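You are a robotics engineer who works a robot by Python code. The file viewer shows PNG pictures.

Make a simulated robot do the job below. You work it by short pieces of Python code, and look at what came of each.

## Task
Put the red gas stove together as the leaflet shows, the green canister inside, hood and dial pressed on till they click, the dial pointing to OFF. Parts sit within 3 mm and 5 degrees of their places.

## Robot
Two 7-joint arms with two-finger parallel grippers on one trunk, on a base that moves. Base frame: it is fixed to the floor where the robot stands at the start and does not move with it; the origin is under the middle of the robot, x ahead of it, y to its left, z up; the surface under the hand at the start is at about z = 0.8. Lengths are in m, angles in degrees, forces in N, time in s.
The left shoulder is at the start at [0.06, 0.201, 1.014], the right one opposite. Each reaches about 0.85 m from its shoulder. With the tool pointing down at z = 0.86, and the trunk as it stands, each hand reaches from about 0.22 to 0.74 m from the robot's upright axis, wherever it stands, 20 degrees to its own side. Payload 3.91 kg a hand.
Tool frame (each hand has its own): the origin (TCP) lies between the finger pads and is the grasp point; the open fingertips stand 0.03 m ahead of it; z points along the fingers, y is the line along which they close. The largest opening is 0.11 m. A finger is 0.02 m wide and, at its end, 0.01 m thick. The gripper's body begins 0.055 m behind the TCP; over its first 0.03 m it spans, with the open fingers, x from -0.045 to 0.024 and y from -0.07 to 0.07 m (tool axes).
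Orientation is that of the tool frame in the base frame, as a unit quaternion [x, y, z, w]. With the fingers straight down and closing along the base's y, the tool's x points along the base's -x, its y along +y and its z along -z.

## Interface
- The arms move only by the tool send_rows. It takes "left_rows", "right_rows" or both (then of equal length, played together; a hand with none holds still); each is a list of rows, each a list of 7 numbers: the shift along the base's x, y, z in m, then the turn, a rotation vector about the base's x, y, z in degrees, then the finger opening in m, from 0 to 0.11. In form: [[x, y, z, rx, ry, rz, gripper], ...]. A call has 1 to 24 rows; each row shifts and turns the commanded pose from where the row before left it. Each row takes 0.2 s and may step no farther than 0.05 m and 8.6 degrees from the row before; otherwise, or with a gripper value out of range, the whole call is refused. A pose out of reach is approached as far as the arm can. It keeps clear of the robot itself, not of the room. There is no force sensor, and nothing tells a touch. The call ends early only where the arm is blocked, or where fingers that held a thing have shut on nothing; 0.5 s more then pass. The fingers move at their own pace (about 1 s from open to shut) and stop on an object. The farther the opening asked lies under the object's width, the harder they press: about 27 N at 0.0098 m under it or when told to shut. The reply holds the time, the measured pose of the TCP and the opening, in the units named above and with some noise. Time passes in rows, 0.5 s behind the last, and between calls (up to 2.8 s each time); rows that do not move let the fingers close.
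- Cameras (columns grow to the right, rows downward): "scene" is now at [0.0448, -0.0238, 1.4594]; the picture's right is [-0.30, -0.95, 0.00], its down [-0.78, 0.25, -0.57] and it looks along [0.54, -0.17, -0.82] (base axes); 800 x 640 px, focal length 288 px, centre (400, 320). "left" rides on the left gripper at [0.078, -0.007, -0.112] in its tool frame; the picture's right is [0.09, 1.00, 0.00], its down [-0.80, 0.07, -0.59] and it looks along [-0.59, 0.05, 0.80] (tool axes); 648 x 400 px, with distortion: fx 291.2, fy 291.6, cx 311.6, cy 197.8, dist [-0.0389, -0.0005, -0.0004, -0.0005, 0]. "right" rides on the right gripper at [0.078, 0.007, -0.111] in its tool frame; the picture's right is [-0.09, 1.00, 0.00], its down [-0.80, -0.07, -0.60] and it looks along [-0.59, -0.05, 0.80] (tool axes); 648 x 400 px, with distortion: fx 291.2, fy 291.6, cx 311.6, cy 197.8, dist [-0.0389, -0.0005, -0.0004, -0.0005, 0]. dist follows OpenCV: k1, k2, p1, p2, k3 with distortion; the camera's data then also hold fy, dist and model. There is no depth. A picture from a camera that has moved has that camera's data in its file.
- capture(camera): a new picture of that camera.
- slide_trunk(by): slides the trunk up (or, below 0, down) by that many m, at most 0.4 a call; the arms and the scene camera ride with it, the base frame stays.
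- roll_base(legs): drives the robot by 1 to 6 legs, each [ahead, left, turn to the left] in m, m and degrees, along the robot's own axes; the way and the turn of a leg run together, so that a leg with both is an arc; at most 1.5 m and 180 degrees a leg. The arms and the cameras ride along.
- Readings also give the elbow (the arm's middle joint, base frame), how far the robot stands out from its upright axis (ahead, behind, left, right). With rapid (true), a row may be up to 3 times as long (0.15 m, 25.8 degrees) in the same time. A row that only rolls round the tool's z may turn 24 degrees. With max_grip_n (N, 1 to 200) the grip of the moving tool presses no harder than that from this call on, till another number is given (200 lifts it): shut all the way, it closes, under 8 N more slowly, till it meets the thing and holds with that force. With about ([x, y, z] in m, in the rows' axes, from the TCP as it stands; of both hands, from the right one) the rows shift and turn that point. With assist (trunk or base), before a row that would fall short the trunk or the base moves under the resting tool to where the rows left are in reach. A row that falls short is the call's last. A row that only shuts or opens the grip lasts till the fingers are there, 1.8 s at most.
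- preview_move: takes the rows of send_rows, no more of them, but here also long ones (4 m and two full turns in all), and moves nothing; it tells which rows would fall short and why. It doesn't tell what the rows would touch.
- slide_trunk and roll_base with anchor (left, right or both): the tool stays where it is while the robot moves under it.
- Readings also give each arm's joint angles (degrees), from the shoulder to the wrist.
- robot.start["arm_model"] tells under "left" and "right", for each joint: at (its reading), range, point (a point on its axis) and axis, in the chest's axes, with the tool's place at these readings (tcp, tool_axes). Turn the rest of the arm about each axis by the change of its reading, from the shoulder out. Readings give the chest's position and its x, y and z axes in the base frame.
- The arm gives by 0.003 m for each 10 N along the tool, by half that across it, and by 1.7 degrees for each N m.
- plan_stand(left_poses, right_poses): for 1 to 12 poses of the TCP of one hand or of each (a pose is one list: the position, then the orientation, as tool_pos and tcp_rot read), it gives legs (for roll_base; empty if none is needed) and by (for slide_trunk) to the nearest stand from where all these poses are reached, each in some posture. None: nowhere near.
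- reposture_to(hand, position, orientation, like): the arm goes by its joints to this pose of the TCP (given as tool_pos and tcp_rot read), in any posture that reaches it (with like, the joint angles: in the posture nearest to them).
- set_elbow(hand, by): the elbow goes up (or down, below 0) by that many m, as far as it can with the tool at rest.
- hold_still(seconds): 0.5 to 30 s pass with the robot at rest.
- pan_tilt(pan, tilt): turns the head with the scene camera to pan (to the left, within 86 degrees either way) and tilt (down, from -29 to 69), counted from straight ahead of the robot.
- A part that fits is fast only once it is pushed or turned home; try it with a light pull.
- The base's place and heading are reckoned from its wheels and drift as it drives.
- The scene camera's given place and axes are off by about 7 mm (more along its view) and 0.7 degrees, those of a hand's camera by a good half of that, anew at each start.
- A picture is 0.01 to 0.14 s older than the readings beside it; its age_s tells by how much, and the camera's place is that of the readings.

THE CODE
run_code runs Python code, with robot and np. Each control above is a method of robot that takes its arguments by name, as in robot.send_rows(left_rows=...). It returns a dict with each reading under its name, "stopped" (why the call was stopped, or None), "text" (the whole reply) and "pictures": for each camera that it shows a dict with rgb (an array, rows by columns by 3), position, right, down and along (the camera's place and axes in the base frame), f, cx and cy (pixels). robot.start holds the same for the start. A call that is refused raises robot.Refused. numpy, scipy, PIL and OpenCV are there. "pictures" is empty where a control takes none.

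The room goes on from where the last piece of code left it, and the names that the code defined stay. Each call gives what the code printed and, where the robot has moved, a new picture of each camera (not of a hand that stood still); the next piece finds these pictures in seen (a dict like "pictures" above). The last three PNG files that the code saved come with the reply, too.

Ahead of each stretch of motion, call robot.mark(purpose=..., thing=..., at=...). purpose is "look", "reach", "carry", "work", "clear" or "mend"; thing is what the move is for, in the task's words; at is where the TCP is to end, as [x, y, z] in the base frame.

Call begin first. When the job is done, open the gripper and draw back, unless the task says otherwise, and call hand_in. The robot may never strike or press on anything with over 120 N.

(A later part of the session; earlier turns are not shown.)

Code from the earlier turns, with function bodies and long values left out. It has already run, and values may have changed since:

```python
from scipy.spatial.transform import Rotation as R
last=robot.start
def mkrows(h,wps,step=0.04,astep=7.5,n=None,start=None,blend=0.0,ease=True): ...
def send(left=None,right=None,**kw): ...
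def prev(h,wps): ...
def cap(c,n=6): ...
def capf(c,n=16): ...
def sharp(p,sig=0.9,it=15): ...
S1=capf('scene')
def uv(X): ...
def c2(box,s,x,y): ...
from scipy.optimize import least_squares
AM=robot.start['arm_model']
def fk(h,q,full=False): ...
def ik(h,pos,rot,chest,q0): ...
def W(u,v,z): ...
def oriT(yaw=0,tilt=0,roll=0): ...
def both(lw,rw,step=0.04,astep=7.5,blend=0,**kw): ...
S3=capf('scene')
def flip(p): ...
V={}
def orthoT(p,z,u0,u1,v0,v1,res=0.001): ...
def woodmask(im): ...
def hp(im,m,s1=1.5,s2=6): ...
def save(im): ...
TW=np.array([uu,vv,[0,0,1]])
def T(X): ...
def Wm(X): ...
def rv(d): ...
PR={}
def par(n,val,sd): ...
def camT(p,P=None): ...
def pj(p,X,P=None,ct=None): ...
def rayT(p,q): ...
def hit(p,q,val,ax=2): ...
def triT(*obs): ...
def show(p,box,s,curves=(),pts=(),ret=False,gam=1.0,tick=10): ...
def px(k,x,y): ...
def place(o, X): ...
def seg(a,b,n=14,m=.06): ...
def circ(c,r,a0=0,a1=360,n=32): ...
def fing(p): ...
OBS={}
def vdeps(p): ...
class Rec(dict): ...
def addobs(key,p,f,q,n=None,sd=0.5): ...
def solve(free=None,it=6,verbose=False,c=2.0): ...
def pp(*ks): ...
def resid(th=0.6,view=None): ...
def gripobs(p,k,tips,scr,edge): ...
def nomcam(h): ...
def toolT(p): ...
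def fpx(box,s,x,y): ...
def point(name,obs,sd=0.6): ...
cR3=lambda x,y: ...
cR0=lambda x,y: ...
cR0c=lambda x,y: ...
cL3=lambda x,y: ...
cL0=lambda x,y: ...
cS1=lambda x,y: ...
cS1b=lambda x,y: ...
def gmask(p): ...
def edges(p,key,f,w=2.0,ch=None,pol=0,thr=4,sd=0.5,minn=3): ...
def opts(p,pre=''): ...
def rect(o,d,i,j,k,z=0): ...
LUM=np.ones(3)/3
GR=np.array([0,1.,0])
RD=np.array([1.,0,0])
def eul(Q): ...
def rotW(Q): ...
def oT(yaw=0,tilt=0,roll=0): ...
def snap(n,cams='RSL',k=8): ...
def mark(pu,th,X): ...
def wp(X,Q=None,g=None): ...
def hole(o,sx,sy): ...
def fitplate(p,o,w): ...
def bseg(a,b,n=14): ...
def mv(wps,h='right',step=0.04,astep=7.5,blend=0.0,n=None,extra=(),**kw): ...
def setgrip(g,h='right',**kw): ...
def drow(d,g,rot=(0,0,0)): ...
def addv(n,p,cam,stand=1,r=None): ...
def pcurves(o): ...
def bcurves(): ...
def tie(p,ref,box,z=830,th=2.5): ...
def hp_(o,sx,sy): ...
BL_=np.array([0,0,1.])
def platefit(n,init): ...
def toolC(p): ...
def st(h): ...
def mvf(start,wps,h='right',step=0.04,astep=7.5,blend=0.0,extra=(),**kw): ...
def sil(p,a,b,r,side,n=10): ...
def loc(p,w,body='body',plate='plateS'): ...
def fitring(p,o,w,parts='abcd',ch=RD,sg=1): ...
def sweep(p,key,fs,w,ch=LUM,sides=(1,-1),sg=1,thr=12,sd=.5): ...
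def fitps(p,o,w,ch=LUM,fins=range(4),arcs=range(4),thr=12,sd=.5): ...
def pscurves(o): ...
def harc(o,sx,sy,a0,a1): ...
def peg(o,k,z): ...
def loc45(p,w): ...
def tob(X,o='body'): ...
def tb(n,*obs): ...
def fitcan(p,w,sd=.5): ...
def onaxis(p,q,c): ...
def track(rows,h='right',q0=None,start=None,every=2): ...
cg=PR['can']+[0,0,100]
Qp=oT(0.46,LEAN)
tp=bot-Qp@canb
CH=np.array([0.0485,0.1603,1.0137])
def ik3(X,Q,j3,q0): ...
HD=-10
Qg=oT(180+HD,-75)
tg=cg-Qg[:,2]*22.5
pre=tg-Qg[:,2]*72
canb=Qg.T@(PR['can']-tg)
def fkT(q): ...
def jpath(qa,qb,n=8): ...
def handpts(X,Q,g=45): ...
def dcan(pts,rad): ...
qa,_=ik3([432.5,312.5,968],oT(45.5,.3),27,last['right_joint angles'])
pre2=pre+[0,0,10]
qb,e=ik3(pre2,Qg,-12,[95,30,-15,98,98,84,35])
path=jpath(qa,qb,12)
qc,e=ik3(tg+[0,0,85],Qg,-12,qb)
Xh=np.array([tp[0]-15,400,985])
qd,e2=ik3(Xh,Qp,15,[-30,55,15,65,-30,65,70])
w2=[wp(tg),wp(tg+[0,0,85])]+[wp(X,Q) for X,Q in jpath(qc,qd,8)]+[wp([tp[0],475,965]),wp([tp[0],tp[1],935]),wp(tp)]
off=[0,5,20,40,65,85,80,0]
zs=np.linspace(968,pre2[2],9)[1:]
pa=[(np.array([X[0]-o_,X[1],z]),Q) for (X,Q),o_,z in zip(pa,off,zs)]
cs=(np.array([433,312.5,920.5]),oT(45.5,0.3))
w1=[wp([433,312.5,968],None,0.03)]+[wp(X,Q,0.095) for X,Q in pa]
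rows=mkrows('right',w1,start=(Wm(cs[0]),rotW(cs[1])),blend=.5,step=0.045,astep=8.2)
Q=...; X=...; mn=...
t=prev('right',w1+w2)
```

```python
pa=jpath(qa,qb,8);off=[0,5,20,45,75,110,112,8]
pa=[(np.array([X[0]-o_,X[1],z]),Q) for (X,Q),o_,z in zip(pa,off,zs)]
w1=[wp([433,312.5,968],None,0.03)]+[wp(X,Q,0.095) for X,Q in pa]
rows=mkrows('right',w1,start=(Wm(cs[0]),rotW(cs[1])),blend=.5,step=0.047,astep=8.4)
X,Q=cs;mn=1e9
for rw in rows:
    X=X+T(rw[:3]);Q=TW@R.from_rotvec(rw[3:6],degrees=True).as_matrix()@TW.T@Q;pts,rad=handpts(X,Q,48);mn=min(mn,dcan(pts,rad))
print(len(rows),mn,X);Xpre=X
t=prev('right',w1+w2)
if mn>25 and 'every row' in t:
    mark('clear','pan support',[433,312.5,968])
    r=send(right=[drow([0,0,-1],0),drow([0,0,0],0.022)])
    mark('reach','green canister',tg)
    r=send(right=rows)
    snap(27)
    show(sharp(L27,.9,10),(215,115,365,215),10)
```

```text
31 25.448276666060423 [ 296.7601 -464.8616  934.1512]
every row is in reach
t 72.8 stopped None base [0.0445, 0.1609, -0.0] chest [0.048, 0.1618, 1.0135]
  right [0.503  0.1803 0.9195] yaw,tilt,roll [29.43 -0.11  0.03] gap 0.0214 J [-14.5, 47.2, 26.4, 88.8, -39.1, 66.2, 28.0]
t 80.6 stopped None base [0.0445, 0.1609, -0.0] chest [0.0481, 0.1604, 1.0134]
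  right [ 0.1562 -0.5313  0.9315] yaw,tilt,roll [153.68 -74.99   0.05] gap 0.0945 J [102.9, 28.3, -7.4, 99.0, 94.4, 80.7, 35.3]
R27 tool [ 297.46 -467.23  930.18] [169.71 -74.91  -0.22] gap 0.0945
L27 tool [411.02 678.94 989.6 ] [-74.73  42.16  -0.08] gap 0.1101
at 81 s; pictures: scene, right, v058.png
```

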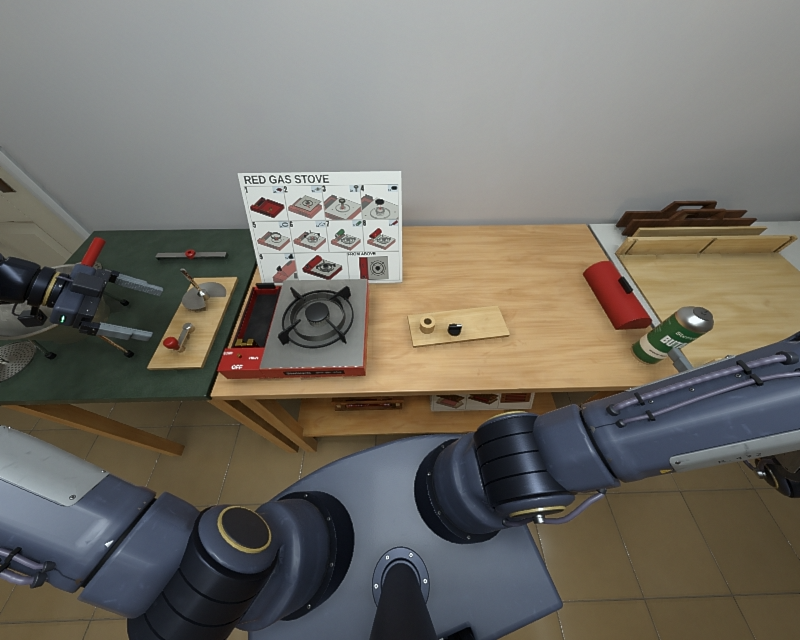

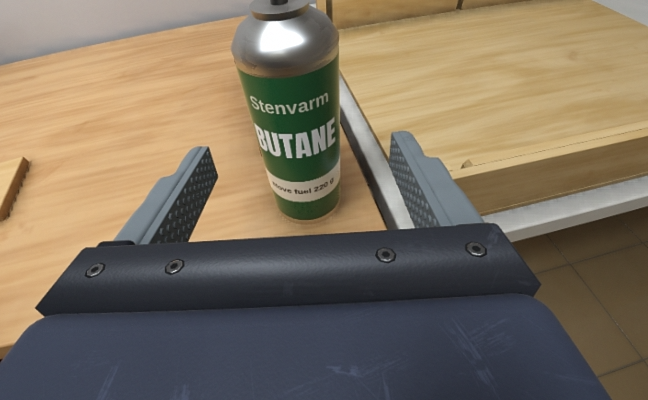

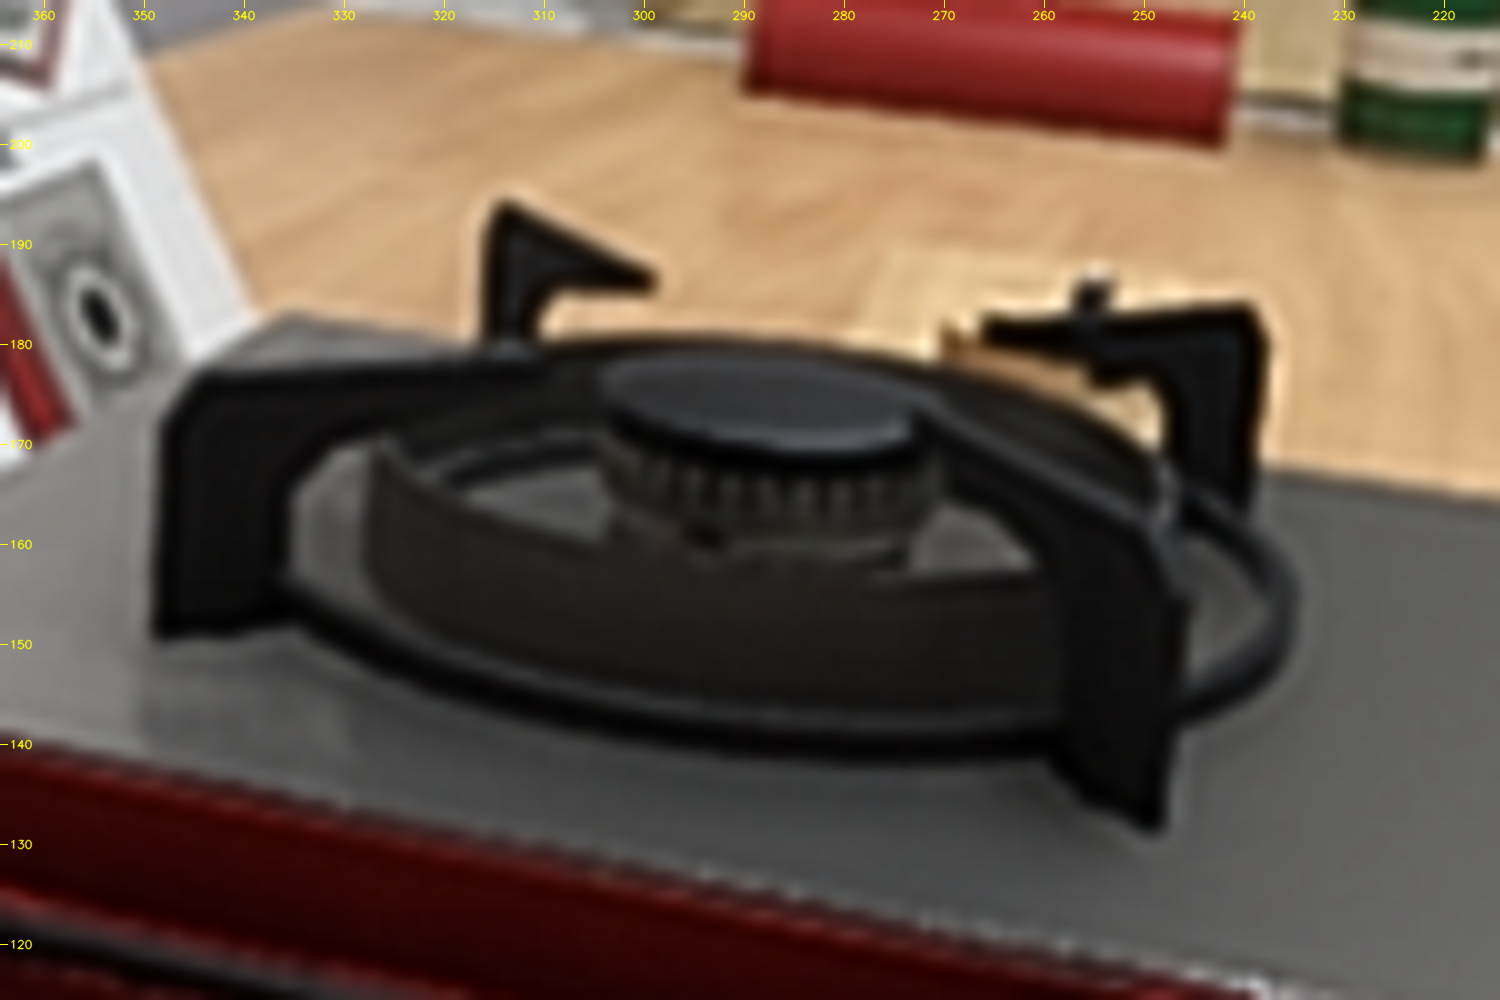

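```python
tie(S27,S4,(140,170,700,400))
for k in [k for k in OBS if k[1].startswith('can')]: OBS.pop(k)
def fitcan(p,w,sd=.5):
    c=camT(p)[0]-PR['can'];a=np.degrees(np.arctan2(c[1],c[0]))
    for s in(1,-1):
        for j,(z0,z1) in enumerate(((6,20),(66,140))):
            edges(p,'canS%d%d'%(s,j),sil(p,lambda P,z=z0:P['can']+[0,0,z],lambda P,z=z1:P['can']+[0,0,z],lambda P:P['canD'][0],s,4+8*j),w,RD,thr=12,sd=sd)
    edges(p,'canG',lambda P:circ(P['can']+[0,0,P['canD'][1]],P['canD'][0],a-70,a+70,14),w,RD,-1,thr=8,sd=sd)
for w in(6,3,2,1.5):
    fitcan(R27,w)
    for p in(S26,S1,S3,L25):fitcan(p,1.5,.7)
    solve(['can','canD','v_R27'],it=4)
pp('can','canD','v_R27');resid(.45,['R27','S26']);print(toolC(R27)[0])
c=PR['can'];q=dict(R27);q['cam']='right'
im=show(R27,(205,0,375,235),5.5,[circ(c+[0,0,z],r_) for r_,z in((PR['canD'][0],0),(PR['canD'][0],PR['canD'][1]),(17,174),(3,174))],opts(R27),ret=True,tick=0);save(np.ascontiguousarray(im[::-1,::-1]))
```

```text
tie S27 115 [-0.2012 -0.0305]
can [ 393.56 -479.16  799.7 ] +- [0.39 0.62 0.5 ]
canD [ 31.95 148.62 178.    17.   188.  ] +- [ 0.13  0.75 10.   10.   10.  ]
v_R27 [ 0.64 -0.46 -0.16  0.01  0.08 -0.  ] +- [0.58 0.42 0.62 0.09 0.08 0.09]
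('R27', 'canS10') 4 mean 1.05 rms 1.09
('R27', 'canS11') 12 mean -0.20 rms 0.51
('R27', 'canS-11') 12 mean -0.11 rms 0.51
('S26', 'canS11') 12 mean -0.07 rms 0.52
[ 297.5732 -468.1231  930.5363]
at 81 s; pictures: v059.png
```

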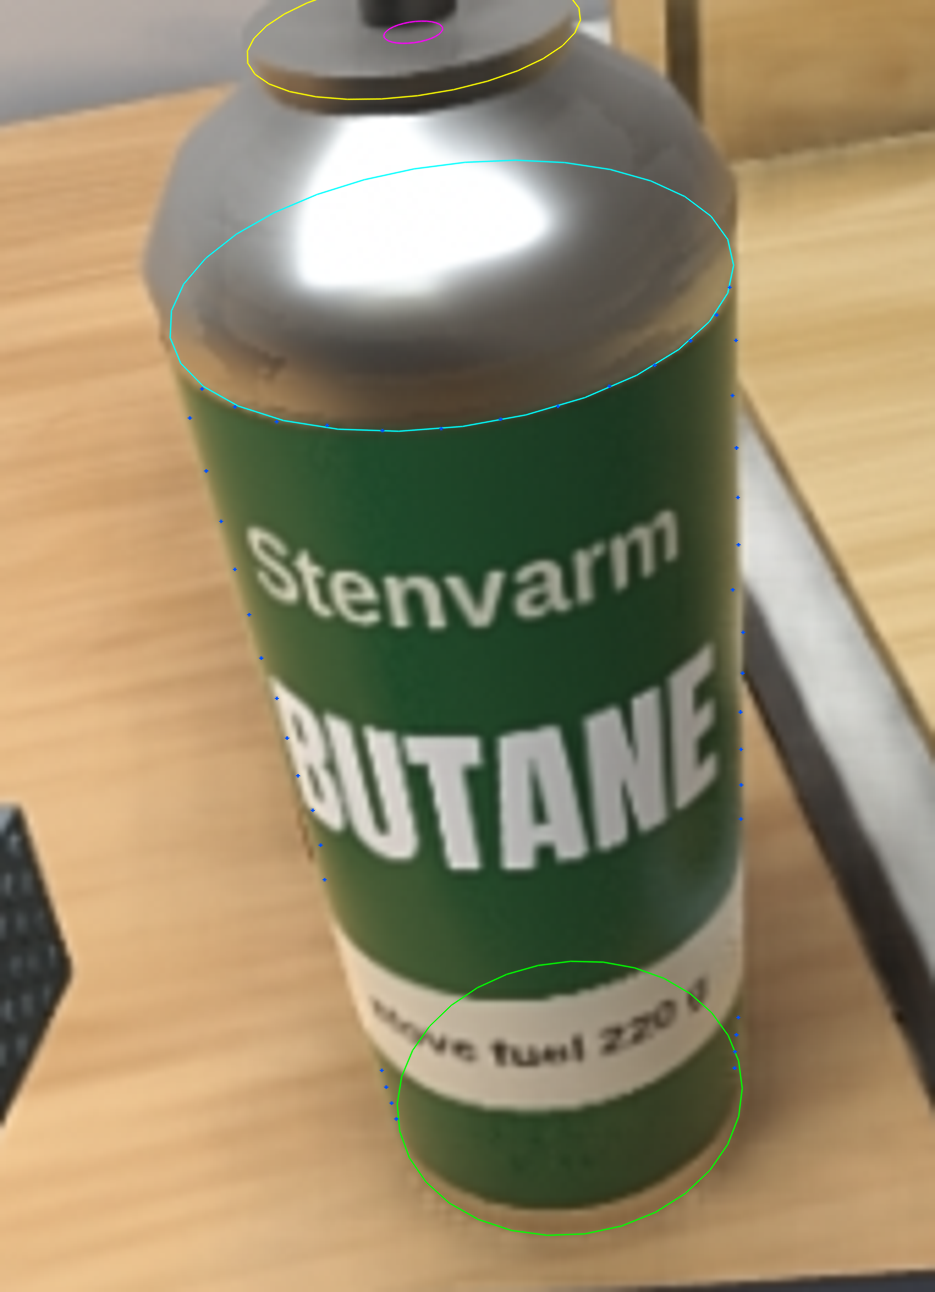

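```python
cg=PR['can']+[0,0.3,100];tg=cg-Qg[:,2]*22.3
w1=[wp(tg-Qg[:,2]*55,Qg),wp(tg)]
pb=jpath(qc,qd,8);zs=[1000,1003,1003,1003,1003,1002,997,985]
w2=[wp(tg+[0,0,85])]+[wp([X[0],X[1],z],Q) for (X,Q),z in zip(pb,zs)]+[wp([tp[0],475,968]),wp([tp[0],tp[1]-1,945]),wp([tp[0],tp[1]-1,915])]
t=prev('right',w1+w2)
if 'every row' in t:
    mark('reach','green canister',tg)
    r=mv(w1,step=0.025,extra=[drow([0,0,0],0)])
    snap(28,'R')
    if 0.060<last['right_finger_gap']<0.066:
        mark('carry','green canister',tp)
        r=mvf((tg,Qg),w2,step=0.045,astep=8,blend=.5)
        snap(29)
        show(sharp(L29,.9,10),(215,30,465,200),6.2)
```

```text
every row is in reach
t 83.1 stopped None base [0.0445, 0.1609, -0.0] chest [0.0484, 0.1602, 1.0133]
  right [ 0.225  -0.5553  0.9068] yaw,tilt,roll [153.35 -75.12  -0.52] gap 0.0654 J [95.2, 31.8, -4.0, 96.2, 100.4, 71.6, 33.9]
R28 tool [ 371.03 -473.73  907.67] [169.28 -75.16  -0.62] gap 0.0654
t 91.5 stopped None base [0.0445, 0.1609, -0.0] chest [0.0499, 0.1619, 1.0129]
  right [0.609  0.3689 0.9155] yaw,tilt,roll [-15.87  14.87  -0.13] gap 0.0654 J [-40.5, 79.7, 13.0, 31.7, -40.9, 78.9, 68.5]
R29 tool [483.05 524.64 915.87] [ 0.28 14.84  0.03] gap 0.0654
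L29 tool [410.76 681.79 989.49] [-74.67  42.33  -0.18] gap 0.1101
at 91 s; pictures: scene, right, v060.png
```

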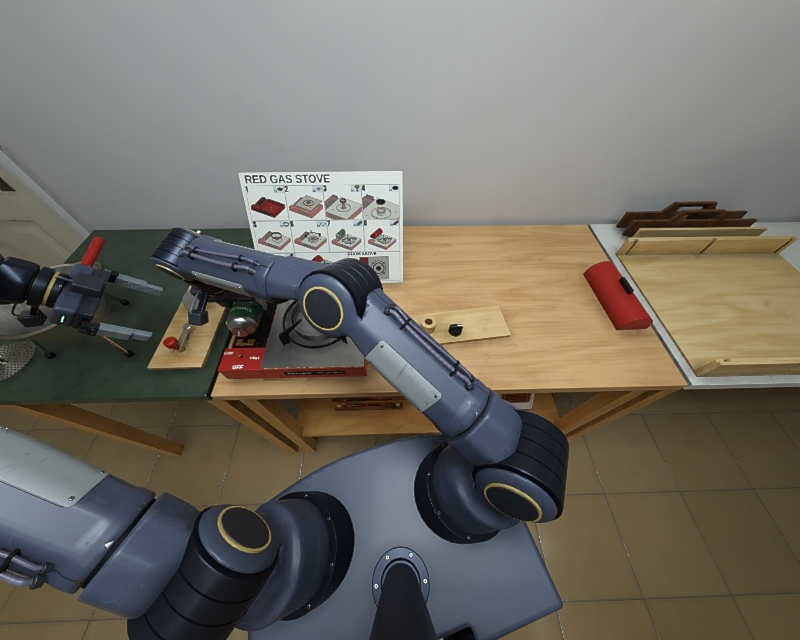

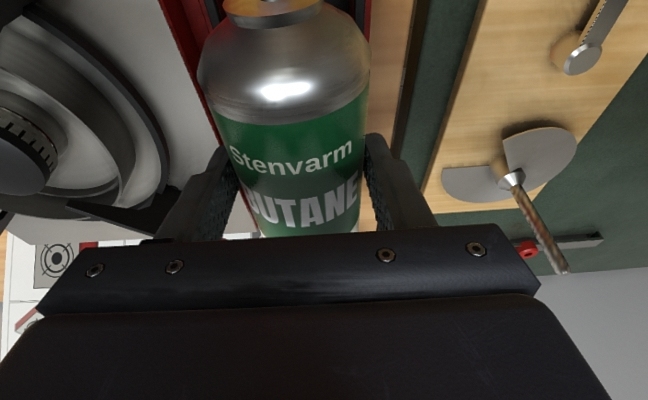

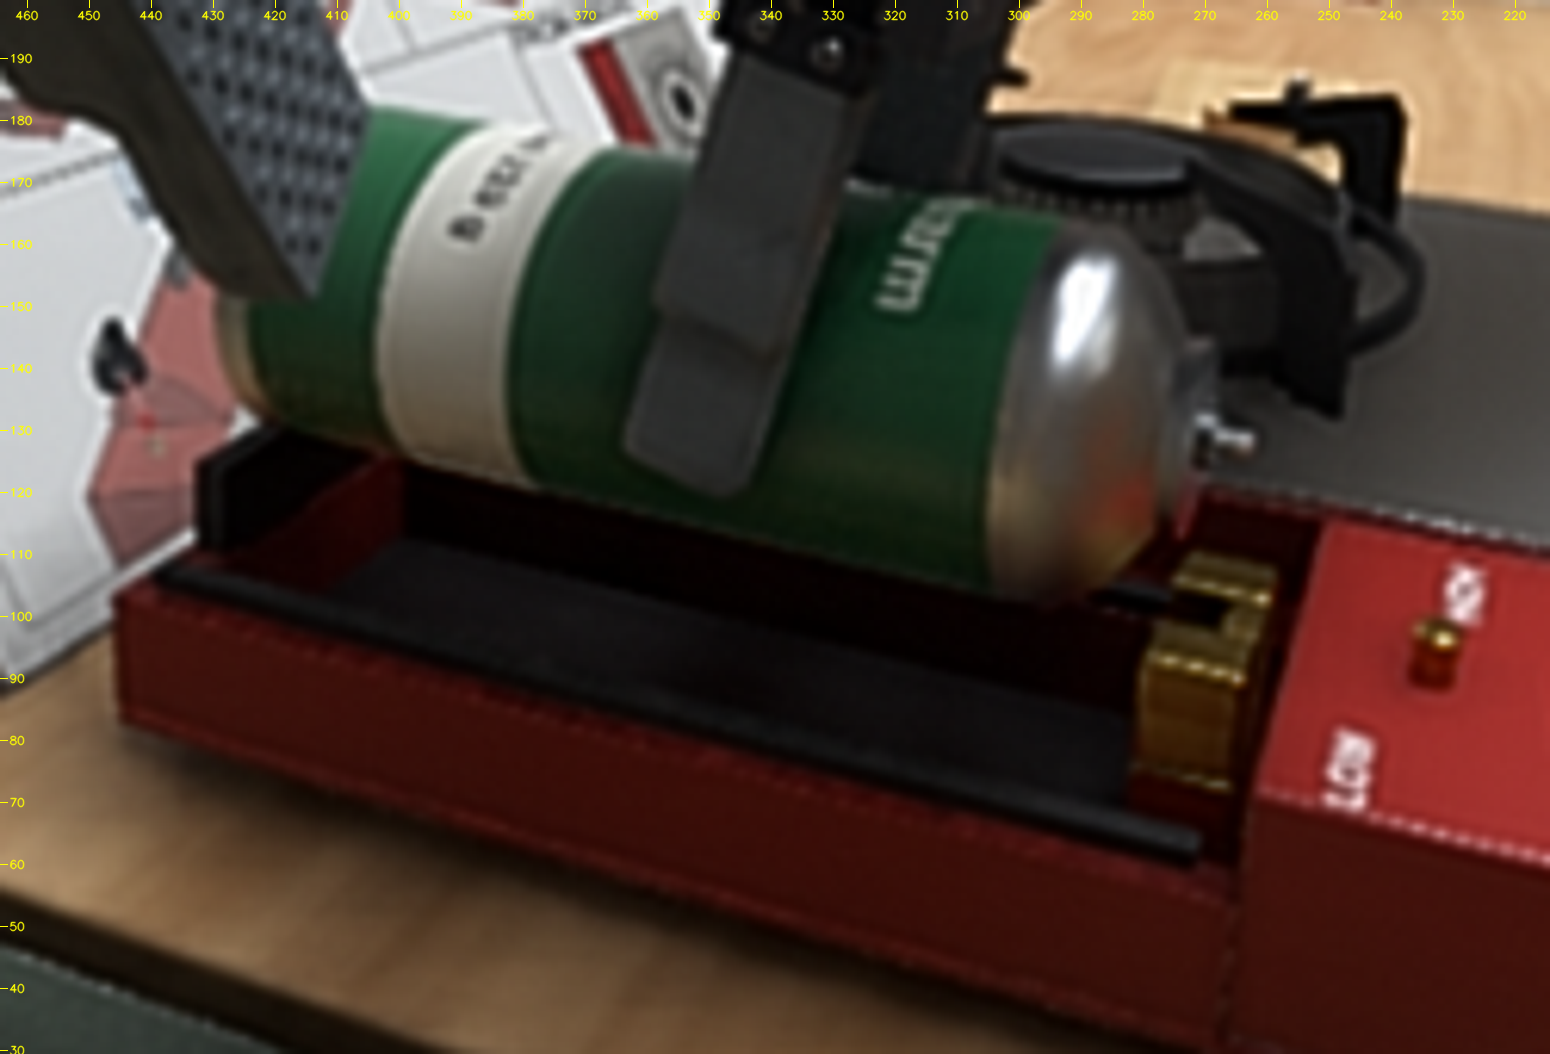

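```python
tie(L29,L4,(190,5,500,112))
par('can29',[589,525,894,0.3,0,0],[8,8,8,3,.01,3]);par('canE',[176,17,22,45,6],[3,1,5,5,3])
def cring(o,h,r,a0,a1,n=14):
    def f(P): t=np.radians(np.linspace(a0,a1,n));rr=r(P);return place(P[o],np.stack([-h(P)+0*t,rr*np.cos(t),rr*np.sin(t)],-1))
    return f
Rc_=lambda P:P['canD'][0]
def csil(p,o,h0,h1,s,n=10): return sil(p,lambda P:place(P[o],[-h0,0,0])[0],lambda P:place(P[o],[-h1,0,0])[0],Rc_,s,n)
def locbay(p,w):
    edges(p,'pl2',lambda P:place(P['plateS'],seg((60,P['plateD'][1],0),(-60,P['plateD'][1],0),14)),w,BL_,-1,thr=8)
    edges(p,'bayL',bseg(lambda P:(110,P['bodyD'][4],-20),lambda P:(-60,P['bodyD'][4],-20),14),w,GR,1,thr=12)
    edges(p,'capB',lambda P:place(P['capS'],circ([0,0,P['capH'][0]],P['capD'][0],70,180,12)),w,LUM,1)
for k in [k for k in OBS if k[1].startswith('canS') and k[1].endswith('0')]: OBS.pop(k)
o='can29'
for w in(5,3,2,1.5):
    for s in(1,-1):
        f=csil(L29,o,25,70,s);top=pj(L29,f(PR))[0,1]>150
        edges(L29,'cs%d'%s,csil(L29,o,8,20,s,5) if top else csil(L29,o,26,42,s,6),w,LUM,thr=10)
        edges(L29,'cs2%d'%s,csil(L29,o,50,62,s,4) if top else csil(L29,o,60,140,s,12),min(w,2),RD if top else GR,thr=2,sd=.8)
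        edges(R29,'cs%d'%s,csil(R29,o,118,155,s),w,np.array([1.,-1,0]),thr=6)
    edges(L29,'cG',cring(o,lambda P:P['canD'][1],Rc_,-40,95),w,RD,thr=8)
    edges(L29,'cB',cring(o,lambda P:0,Rc_,-35,25,8),w,BL_,thr=8)
    edges(R29,'cG',cring(o,lambda P:P['canD'][1],Rc_,25,155),w,RD,thr=6)
    edges(R29,'cC',cring(o,lambda P:P['canE'][0],lambda P:P['canE'][1],20,160),w,BL_,thr=6)
    edges(R27,'cC',lambda P:circ(P['can']+[0,0,P['canE'][0]],P['canE'][1],100,240,14),w+1,BL_,-1,thr=6)
    edges(R27,'cB',lambda P:circ(P['can']+[0,0,P['canE'][4]],P['canD'][0],110,230,14),w,RD,1,thr=6)
    edges(L29,'cB2',cring(o,lambda P:P['canE'][4],Rc_,-35,25,8),min(w,2),RD,thr=8)
    locbay(R29,w)
    solve([o,'canE','v_R29','v_L29'],it=4)
solve(it=4)
pp(o,'canD','canE','v_R29','body','m_left','m_right');resid(.45,['R29','L29','R27'])
for h in(0,PR['canE'][0]):print(h,tob(place(PR[o],[-h,0,0])[0]))
print('nozzle tip',tob(hit(*px(60,1253,441),place(PR[o],[-184,0,0])[0][1],1)));print(toolC(R29)[0],tob(toolC(R29)[0]))
def B(X): X=np.atleast_2d(np.array(X,float));return place(PR['body'],X-[0,0,PR['body'][2]])
show(sharp(L29,.9,10),(245,70,455,190),7.4,[cring(o,lambda P:0,Rc_,0,360,40)(PR),cring(o,lambda P:P['canE'][0],lambda P:17,0,360,40)(PR),B([[-55.5,188.4,860.7],[-55.5,149.6,860.7]]),B([[124.6,193.5,837],[124.6,193.5,853],[124.6,144.5,853],[124.6,144.5,837]]),B([[123,203,836.5],[123,135,836.5]])],opts(L29),gam=.6)
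```

```text
tie L29 20 [0.2818 0.4949]
can29 [588.43 524.67 891.52   0.56   0.     0.29] +- [0.53 0.58 0.65 0.19 0.01 0.25]
canD [ 32.25 147.93 178.    17.   188.  ] +- [ 0.12  0.52 10.   10.   10.  ]
canE [175.29  17.16  22.    45.     6.94] +- [0.55 0.27 5.   5.   0.56]
v_R29 [-1.24 -0.14 -0.03  0.01 -0.12 -0.04] +- [0.37 0.36 0.44 0.09 0.09 0.09]
body [473.09 352.66 856.75   0.43] +- [0.29 0.23 0.55 0.05]
m_left [ 0.56  1.87 -1.15  0.14 -0.02 -0.56] +- [0.14 0.29 0.5  0.05 0.05 0.05]
m_right [ 6.13  0.81  2.94 -0.45  0.1  -0.23] +- [0.17 0.29 0.47 0.04 0.04 0.04]
('R27', 'canS11') 12 mean 0.14 rms 0.48
('R27', 'canS-11') 12 mean -0.30 rms 0.56
0 [116.6439 171.1242 891.5244]
175.28767635116782 [-58.641  170.7425 892.4171]
nozzle tip [-67.726  170.7263 894.0016]
[482.8039 523.1242 915.744 ] [ 11.006  170.3842 915.744 ]
at 91 s; pictures: v061.png
```

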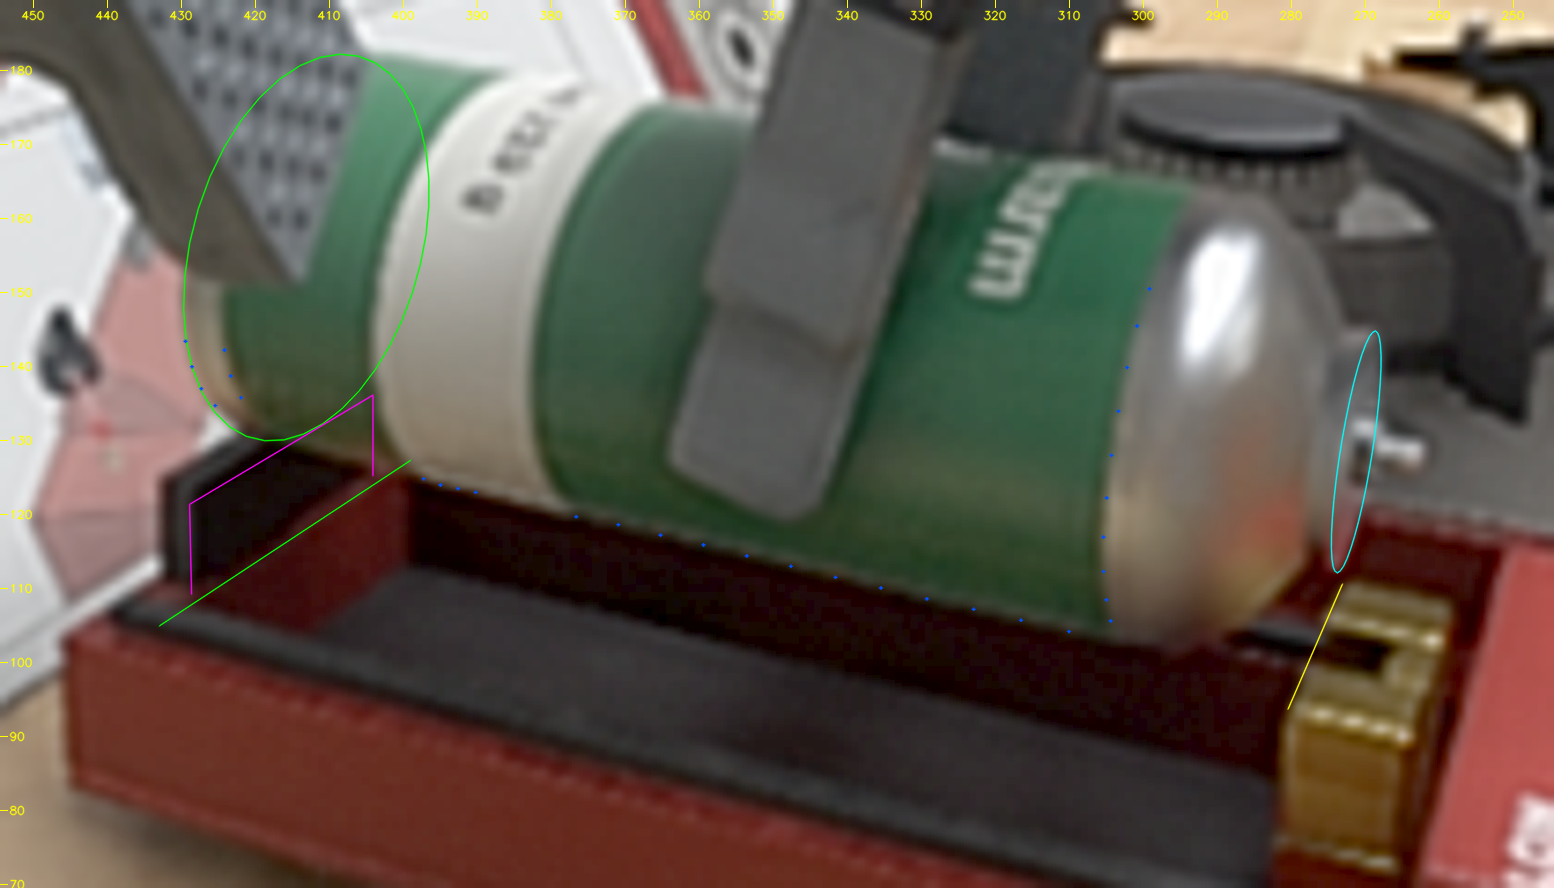

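```python
r=send(right=[drow([4.0,-1.5,-4],0,[0,-0.25,0]),drow([0.5,-0.2,-6],0),drow([0,0,-3.5],0)])
snap(30)
def canfit(n,init):
    Ln,Rn=V['L%d'%n],V['R%d'%n];o='can%d'%n;par(o,init,[8,8,8,3,.01,3]);tie(Ln,L4,(190,5,500,105))
    for w in(4,3,2,1.5):
        for s in(1,-1):
            top=pj(Ln,csil(Ln,o,25,70,s)(PR))[0,1]>pj(Ln,csil(Ln,o,25,70,-s)(PR))[0,1]
            if top: edges(Ln,'cs%d'%s,csil(Ln,o,8,20,s,5),w,RD,thr=10);edges(Ln,'cs2%d'%s,csil(Ln,o,50,62,s,4),w,RD,thr=10)
            elif init[2]>865: edges(Ln,'cs%d'%s,csil(Ln,o,26,42,s,6),w,LUM,thr=10)
            edges(Rn,'cs%d'%s,csil(Rn,o,118,155,s),w,np.array([1.,-1,0]),thr=6)
        edges(Ln,'cG',cring(o,lambda P:P['canD'][1],Rc_,0,95),w,RD,thr=8)
        edges(Ln,'cB2',cring(o,lambda P:P['canE'][4],Rc_,-10,80,10),min(w,2),RD,thr=8)
        edges(Rn,'cG',cring(o,lambda P:P['canD'][1],Rc_,25,155),w,RD,thr=6)
        edges(Rn,'cC',cring(o,lambda P:P['canE'][0],lambda P:P['canE'][1],20,160),w,BL_,thr=6)
        locbay(Rn,w)
        solve([o,'v_R%d'%n,'v_L%d'%n],it=4)
    pp(o,'v_R%d'%n);resid(.5,['R%d'%n,'L%d'%n])
    for h in(0,PR['canE'][0]):print(h,tob(place(PR[o],[-h,0,0])[0]))
    print('tcp',tob(toolC(Rn)[0]))
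    show(sharp(Ln,.9,10),(245,60,455,180),7.4,[cring(o,lambda P:0,Rc_,0,360,40)(PR),cring(o,lambda P:P['canE'][0],lambda P:17,0,360,40)(PR)],opts(Ln),gam=.6)
canfit(30,[593,523,878.2,.5,0,0])
```

```text
t 92.7 stopped None base [0.0445, 0.1609, -0.0] chest [0.05, 0.1619, 1.0128]
  right [0.6134 0.3654 0.9034] yaw,tilt,roll [-15.75  15.1   -0.12] gap 0.0654 J [-39.8, 80.1, 12.5, 32.8, -41.2, 77.1, 68.8]
R30 tool [487.86 522.04 904.14] [ 0.37 15.15  0.01] gap 0.0654
L30 tool [410.83 681.92 989.39] [-74.67  42.33  -0.18] gap 0.1101
tie L30 16 [0.1719 0.6797]
can30 [593.35 522.49 879.46   0.78  -0.     0.37] +- [0.24 0.37 0.43 0.14 0.01 0.19]
v_R30 [-0.81 -0.62  1.57 -0.01 -0.23 -0.15] +- [0.23 0.26 0.22 0.09 0.08 0.08]
('L30', 'cs1') 5 mean -0.05 rms 0.53
('L30', 'cs2-1') 3 mean -0.29 rms 0.96
('R30', 'cs-1') 7 mean 0.46 rms 0.58
('R30', 'cG') 14 mean -0.38 rms 0.62
('R30', 'cC') 10 mean 0.32 rms 0.78
('R30', 'capB') 4 mean -0.53 rms 0.60
0 [121.545  168.9135 879.4611]
175.28767635116782 [-53.7359 167.8573 880.5811]
tcp [ 16.7826 167.8751 902.6927]
at 93 s; pictures: scene, right, v062.png
```

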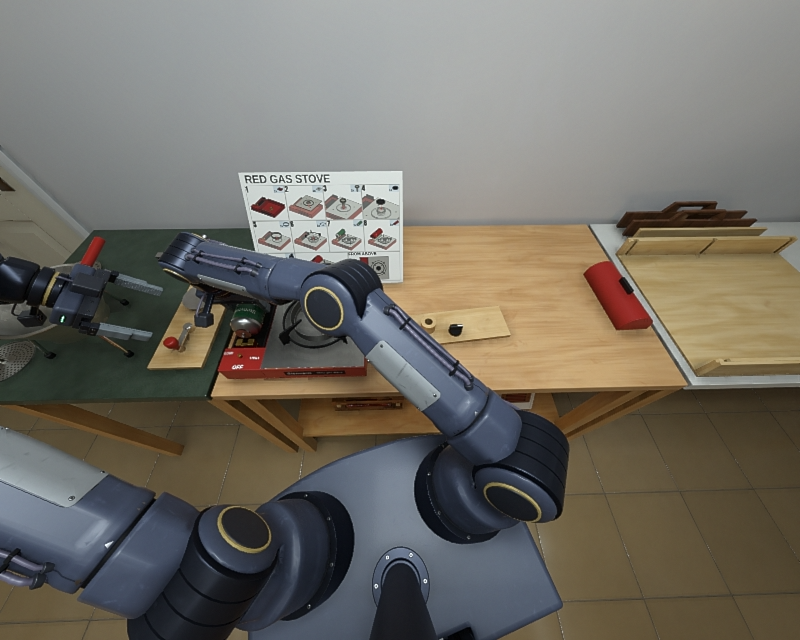

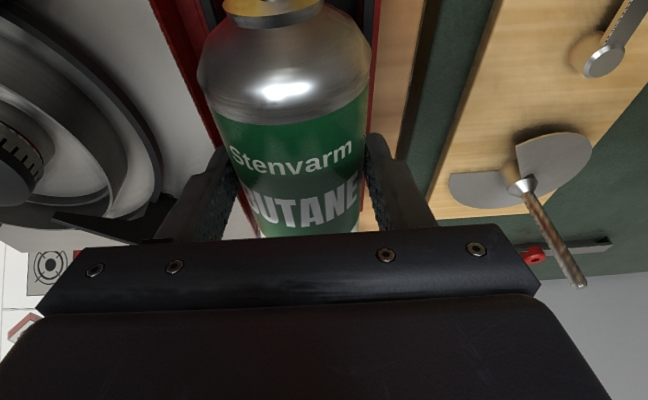

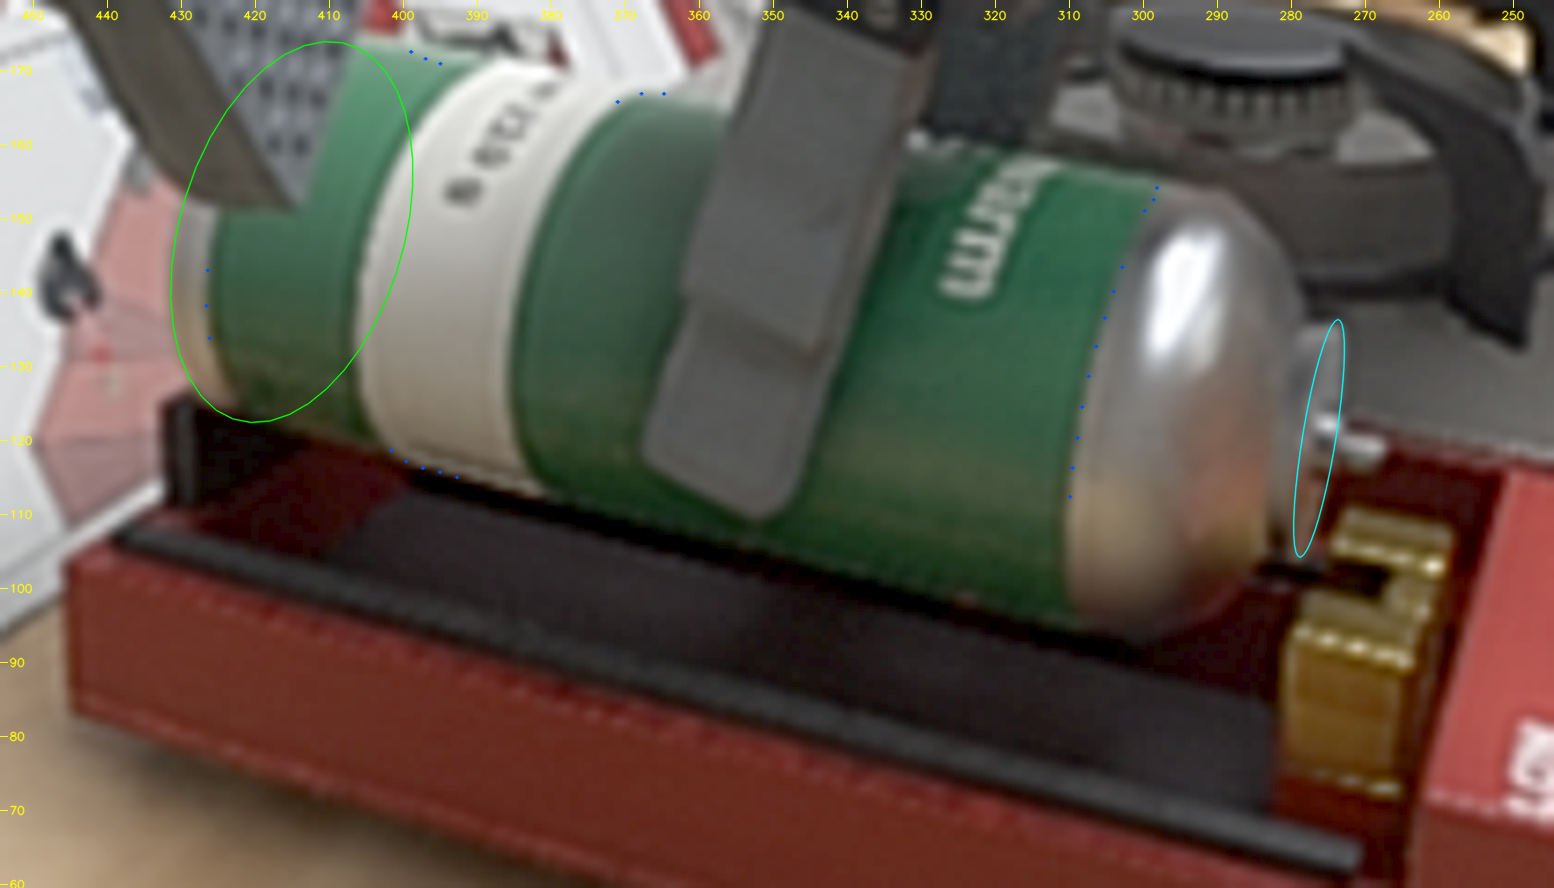

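```python
r=send(right=[drow([-0.4,0.4,-4],0),drow([0,0,-7],0),drow([0,0,-8],0),drow([0,0,-7],0),drow([0,0,-4],0)])
snap(31)
canfit(31,[593,522.8,850,.5,0,0])
```

```text
t 94.0 stopped None base [0.0444, 0.1609, -0.0] chest [0.0496, 0.1619, 1.0129]
  right [0.6136 0.3646 0.8746] yaw,tilt,roll [-15.66  14.84   0.07] gap 0.0654 J [-39.0, 82.0, 11.9, 34.3, -41.2, 73.9, 69.7]
R31 tool [488.41 520.01 875.  ] [ 0.32 14.8   0.03] gap 0.0654
L31 tool [410.49 681.72 989.67] [-74.68  42.33  -0.16] gap 0.1101
tie L31 16 [0.4674 0.3671]
can31 [594.48 521.66 852.53   0.63   0.    -0.93] +- [0.21 0.41 0.39 0.14 0.01 0.17]
v_R31 [ 0.13 -1.3   1.24  0.03 -0.    0.03] +- [0.25 0.23 0.21 0.09 0.09 0.09]
('L31', 'cs2-1') 3 mean -0.38 rms 0.79
('R31', 'cs-1') 4 mean -0.24 rms 0.60
0 [122.6669 168.0688 852.5327]
175.28767635116782 [-52.5966 167.4844 849.6835]
tcp [ 16.7136 167.3766 873.1572]
at 94 s; pictures: scene, right, v063.png
```

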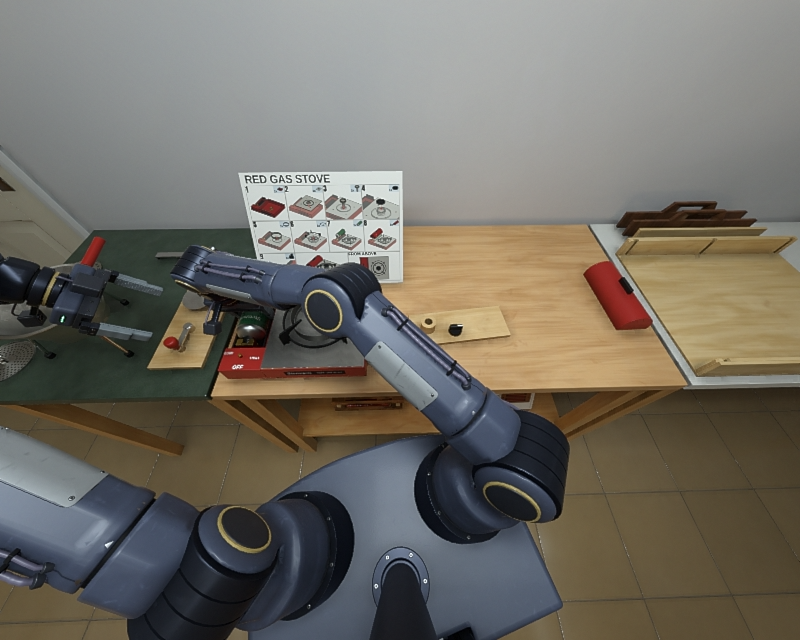

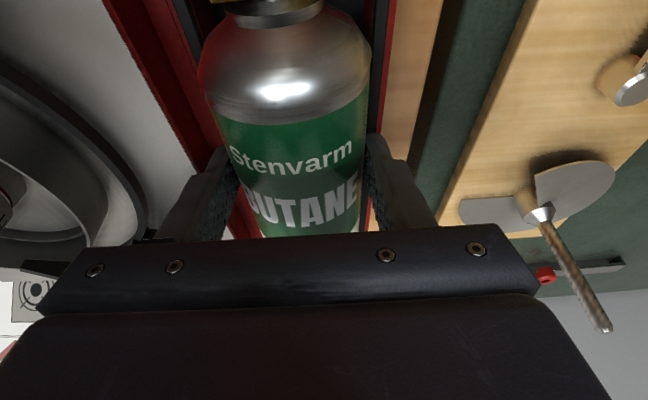

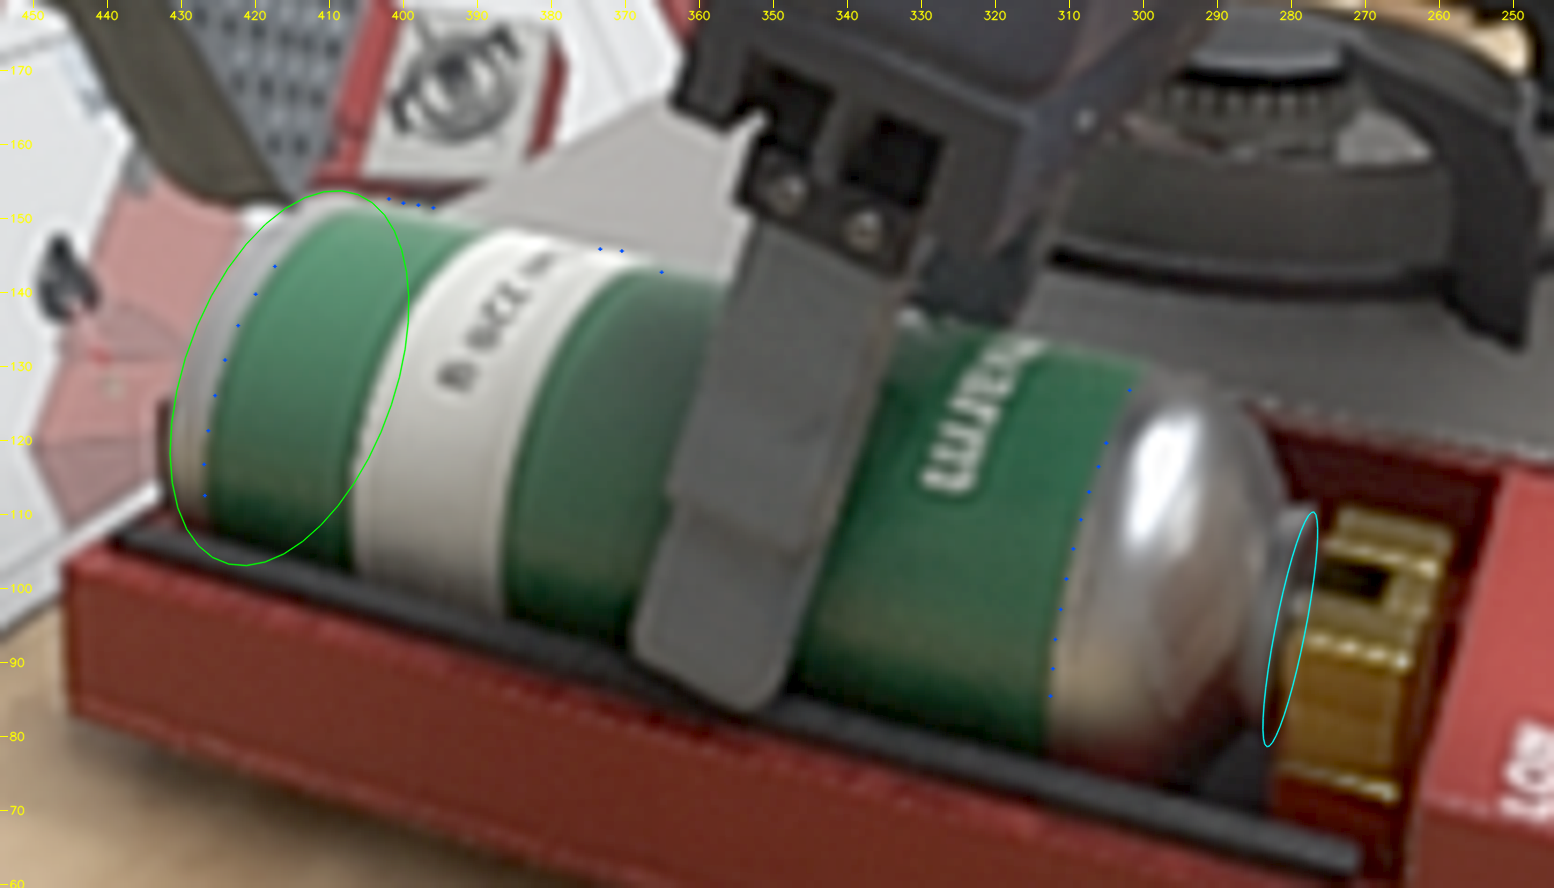

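```python
r=send(right=[drow([-1.4,0.8,0],0),drow([0,0,0],0.072)])
snap(32)
canfit(32,[593,522.8,849,.5,0,0])
```

```text
t 94.9 stopped None base [0.0445, 0.1609, -0.0] chest [0.0496, 0.1619, 1.0129]
  right [0.6141 0.3661 0.8749] yaw,tilt,roll [-15.65  14.97  -0.03] gap 0.0726 J [-39.2, 82.4, 12.0, 33.5, -41.1, 74.2, 69.5]
R32 tool [488.93 523.61 874.31] [ 0.35 14.92  0.04] gap 0.0726
L32 tool [410.65 681.86 989.3 ] [-74.67  42.34  -0.18] gap 0.1101
tie L32 17 [0.3023 0.6545]
can32 [594.44 521.25 848.98   0.48  -0.    -0.48] +- [0.22 0.41 0.45 0.14 0.01 0.18]
v_R32 [-1.52 -0.92  0.41  0.03 -0.05 -0.04] +- [0.25 0.23 0.2  0.09 0.08 0.09]
('L32', 'cs-1') 5 mean 0.05 rms 1.07
('R32', 'cs-1') 4 mean -0.13 rms 0.51
0 [122.6291 167.667  848.9788]
175.28767635116782 [-52.6524 167.5129 847.5241]
tcp [ 16.6987 169.2396 873.261 ]
at 95 s; pictures: scene, right, v064.png
```

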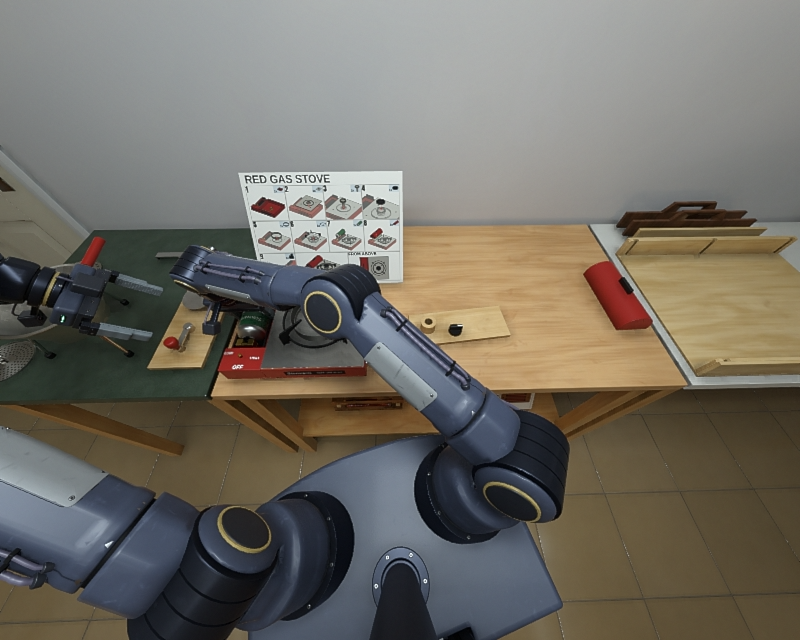

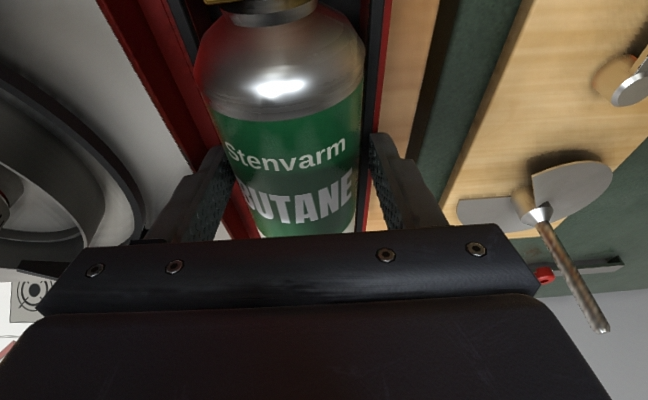

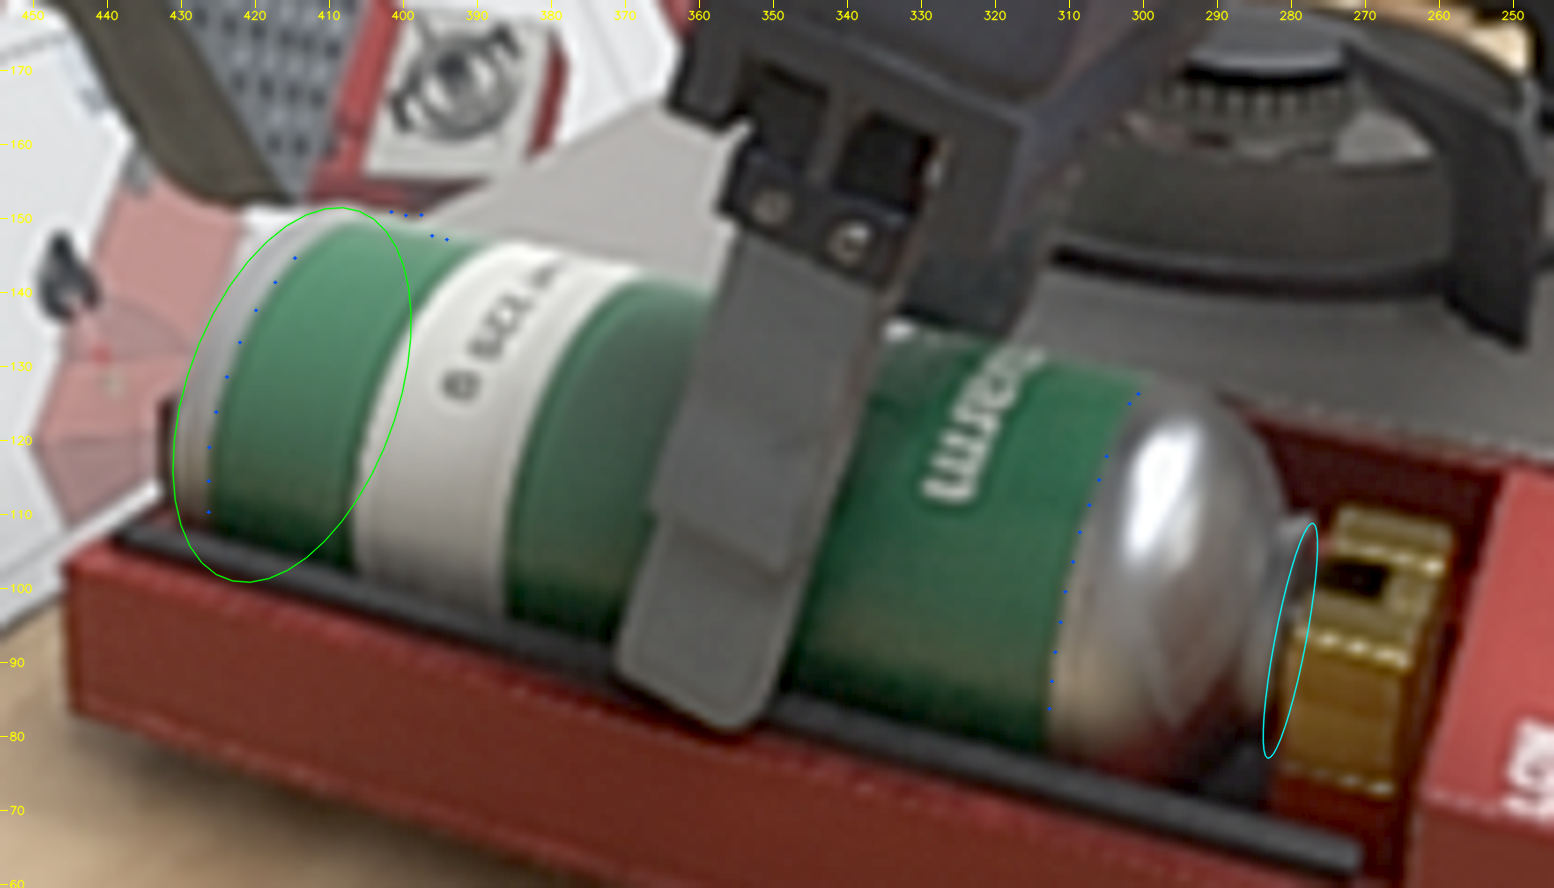

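```python
mark('work','green canister',[486.5,522,874])
r=send(right=[drow([0,0,0.8],0.068),drow([0,0,0],0),drow([-1.6,0,0.6],0)])
snap(33)
canfit(33,[593,522.8,849,.5,0,0])
```

```text
t 96.4 stopped None base [0.0445, 0.1609, -0.0] chest [0.0498, 0.1618, 1.0129]
  right [0.6121 0.3656 0.8755] yaw,tilt,roll [-15.64  15.1   -0.13] gap 0.0655 J [-39.2, 81.8, 11.8, 34.7, -41.2, 73.7, 70.1]
R33 tool [486.1  521.4  874.15] [ 0.4  14.88  0.01] gap 0.0655
L33 tool [410.78 681.7  989.39] [-74.67  42.33  -0.18] gap 0.1101
tie L33 21 [0.1871 0.4575]
can33 [593.04 522.48 848.24   0.69   0.    -0.22] +- [0.21 0.41 0.42 0.14 0.01 0.18]
v_R33 [-0.49 -0.25  1.24  0.   -0.02 -0.02] +- [0.25 0.23 0.2  0.09 0.08 0.09]
('L33', 'cs-1') 4 mean 0.22 rms 1.09
('L33', 'cs2-1') 3 mean -0.17 rms 0.80
0 [121.2299 168.9015 848.2436]
175.28767635116782 [-54.0549 168.1324 847.5837]
tcp [ 15.0465 168.0519 873.1685]
at 96 s; pictures: scene, right, v065.png
```

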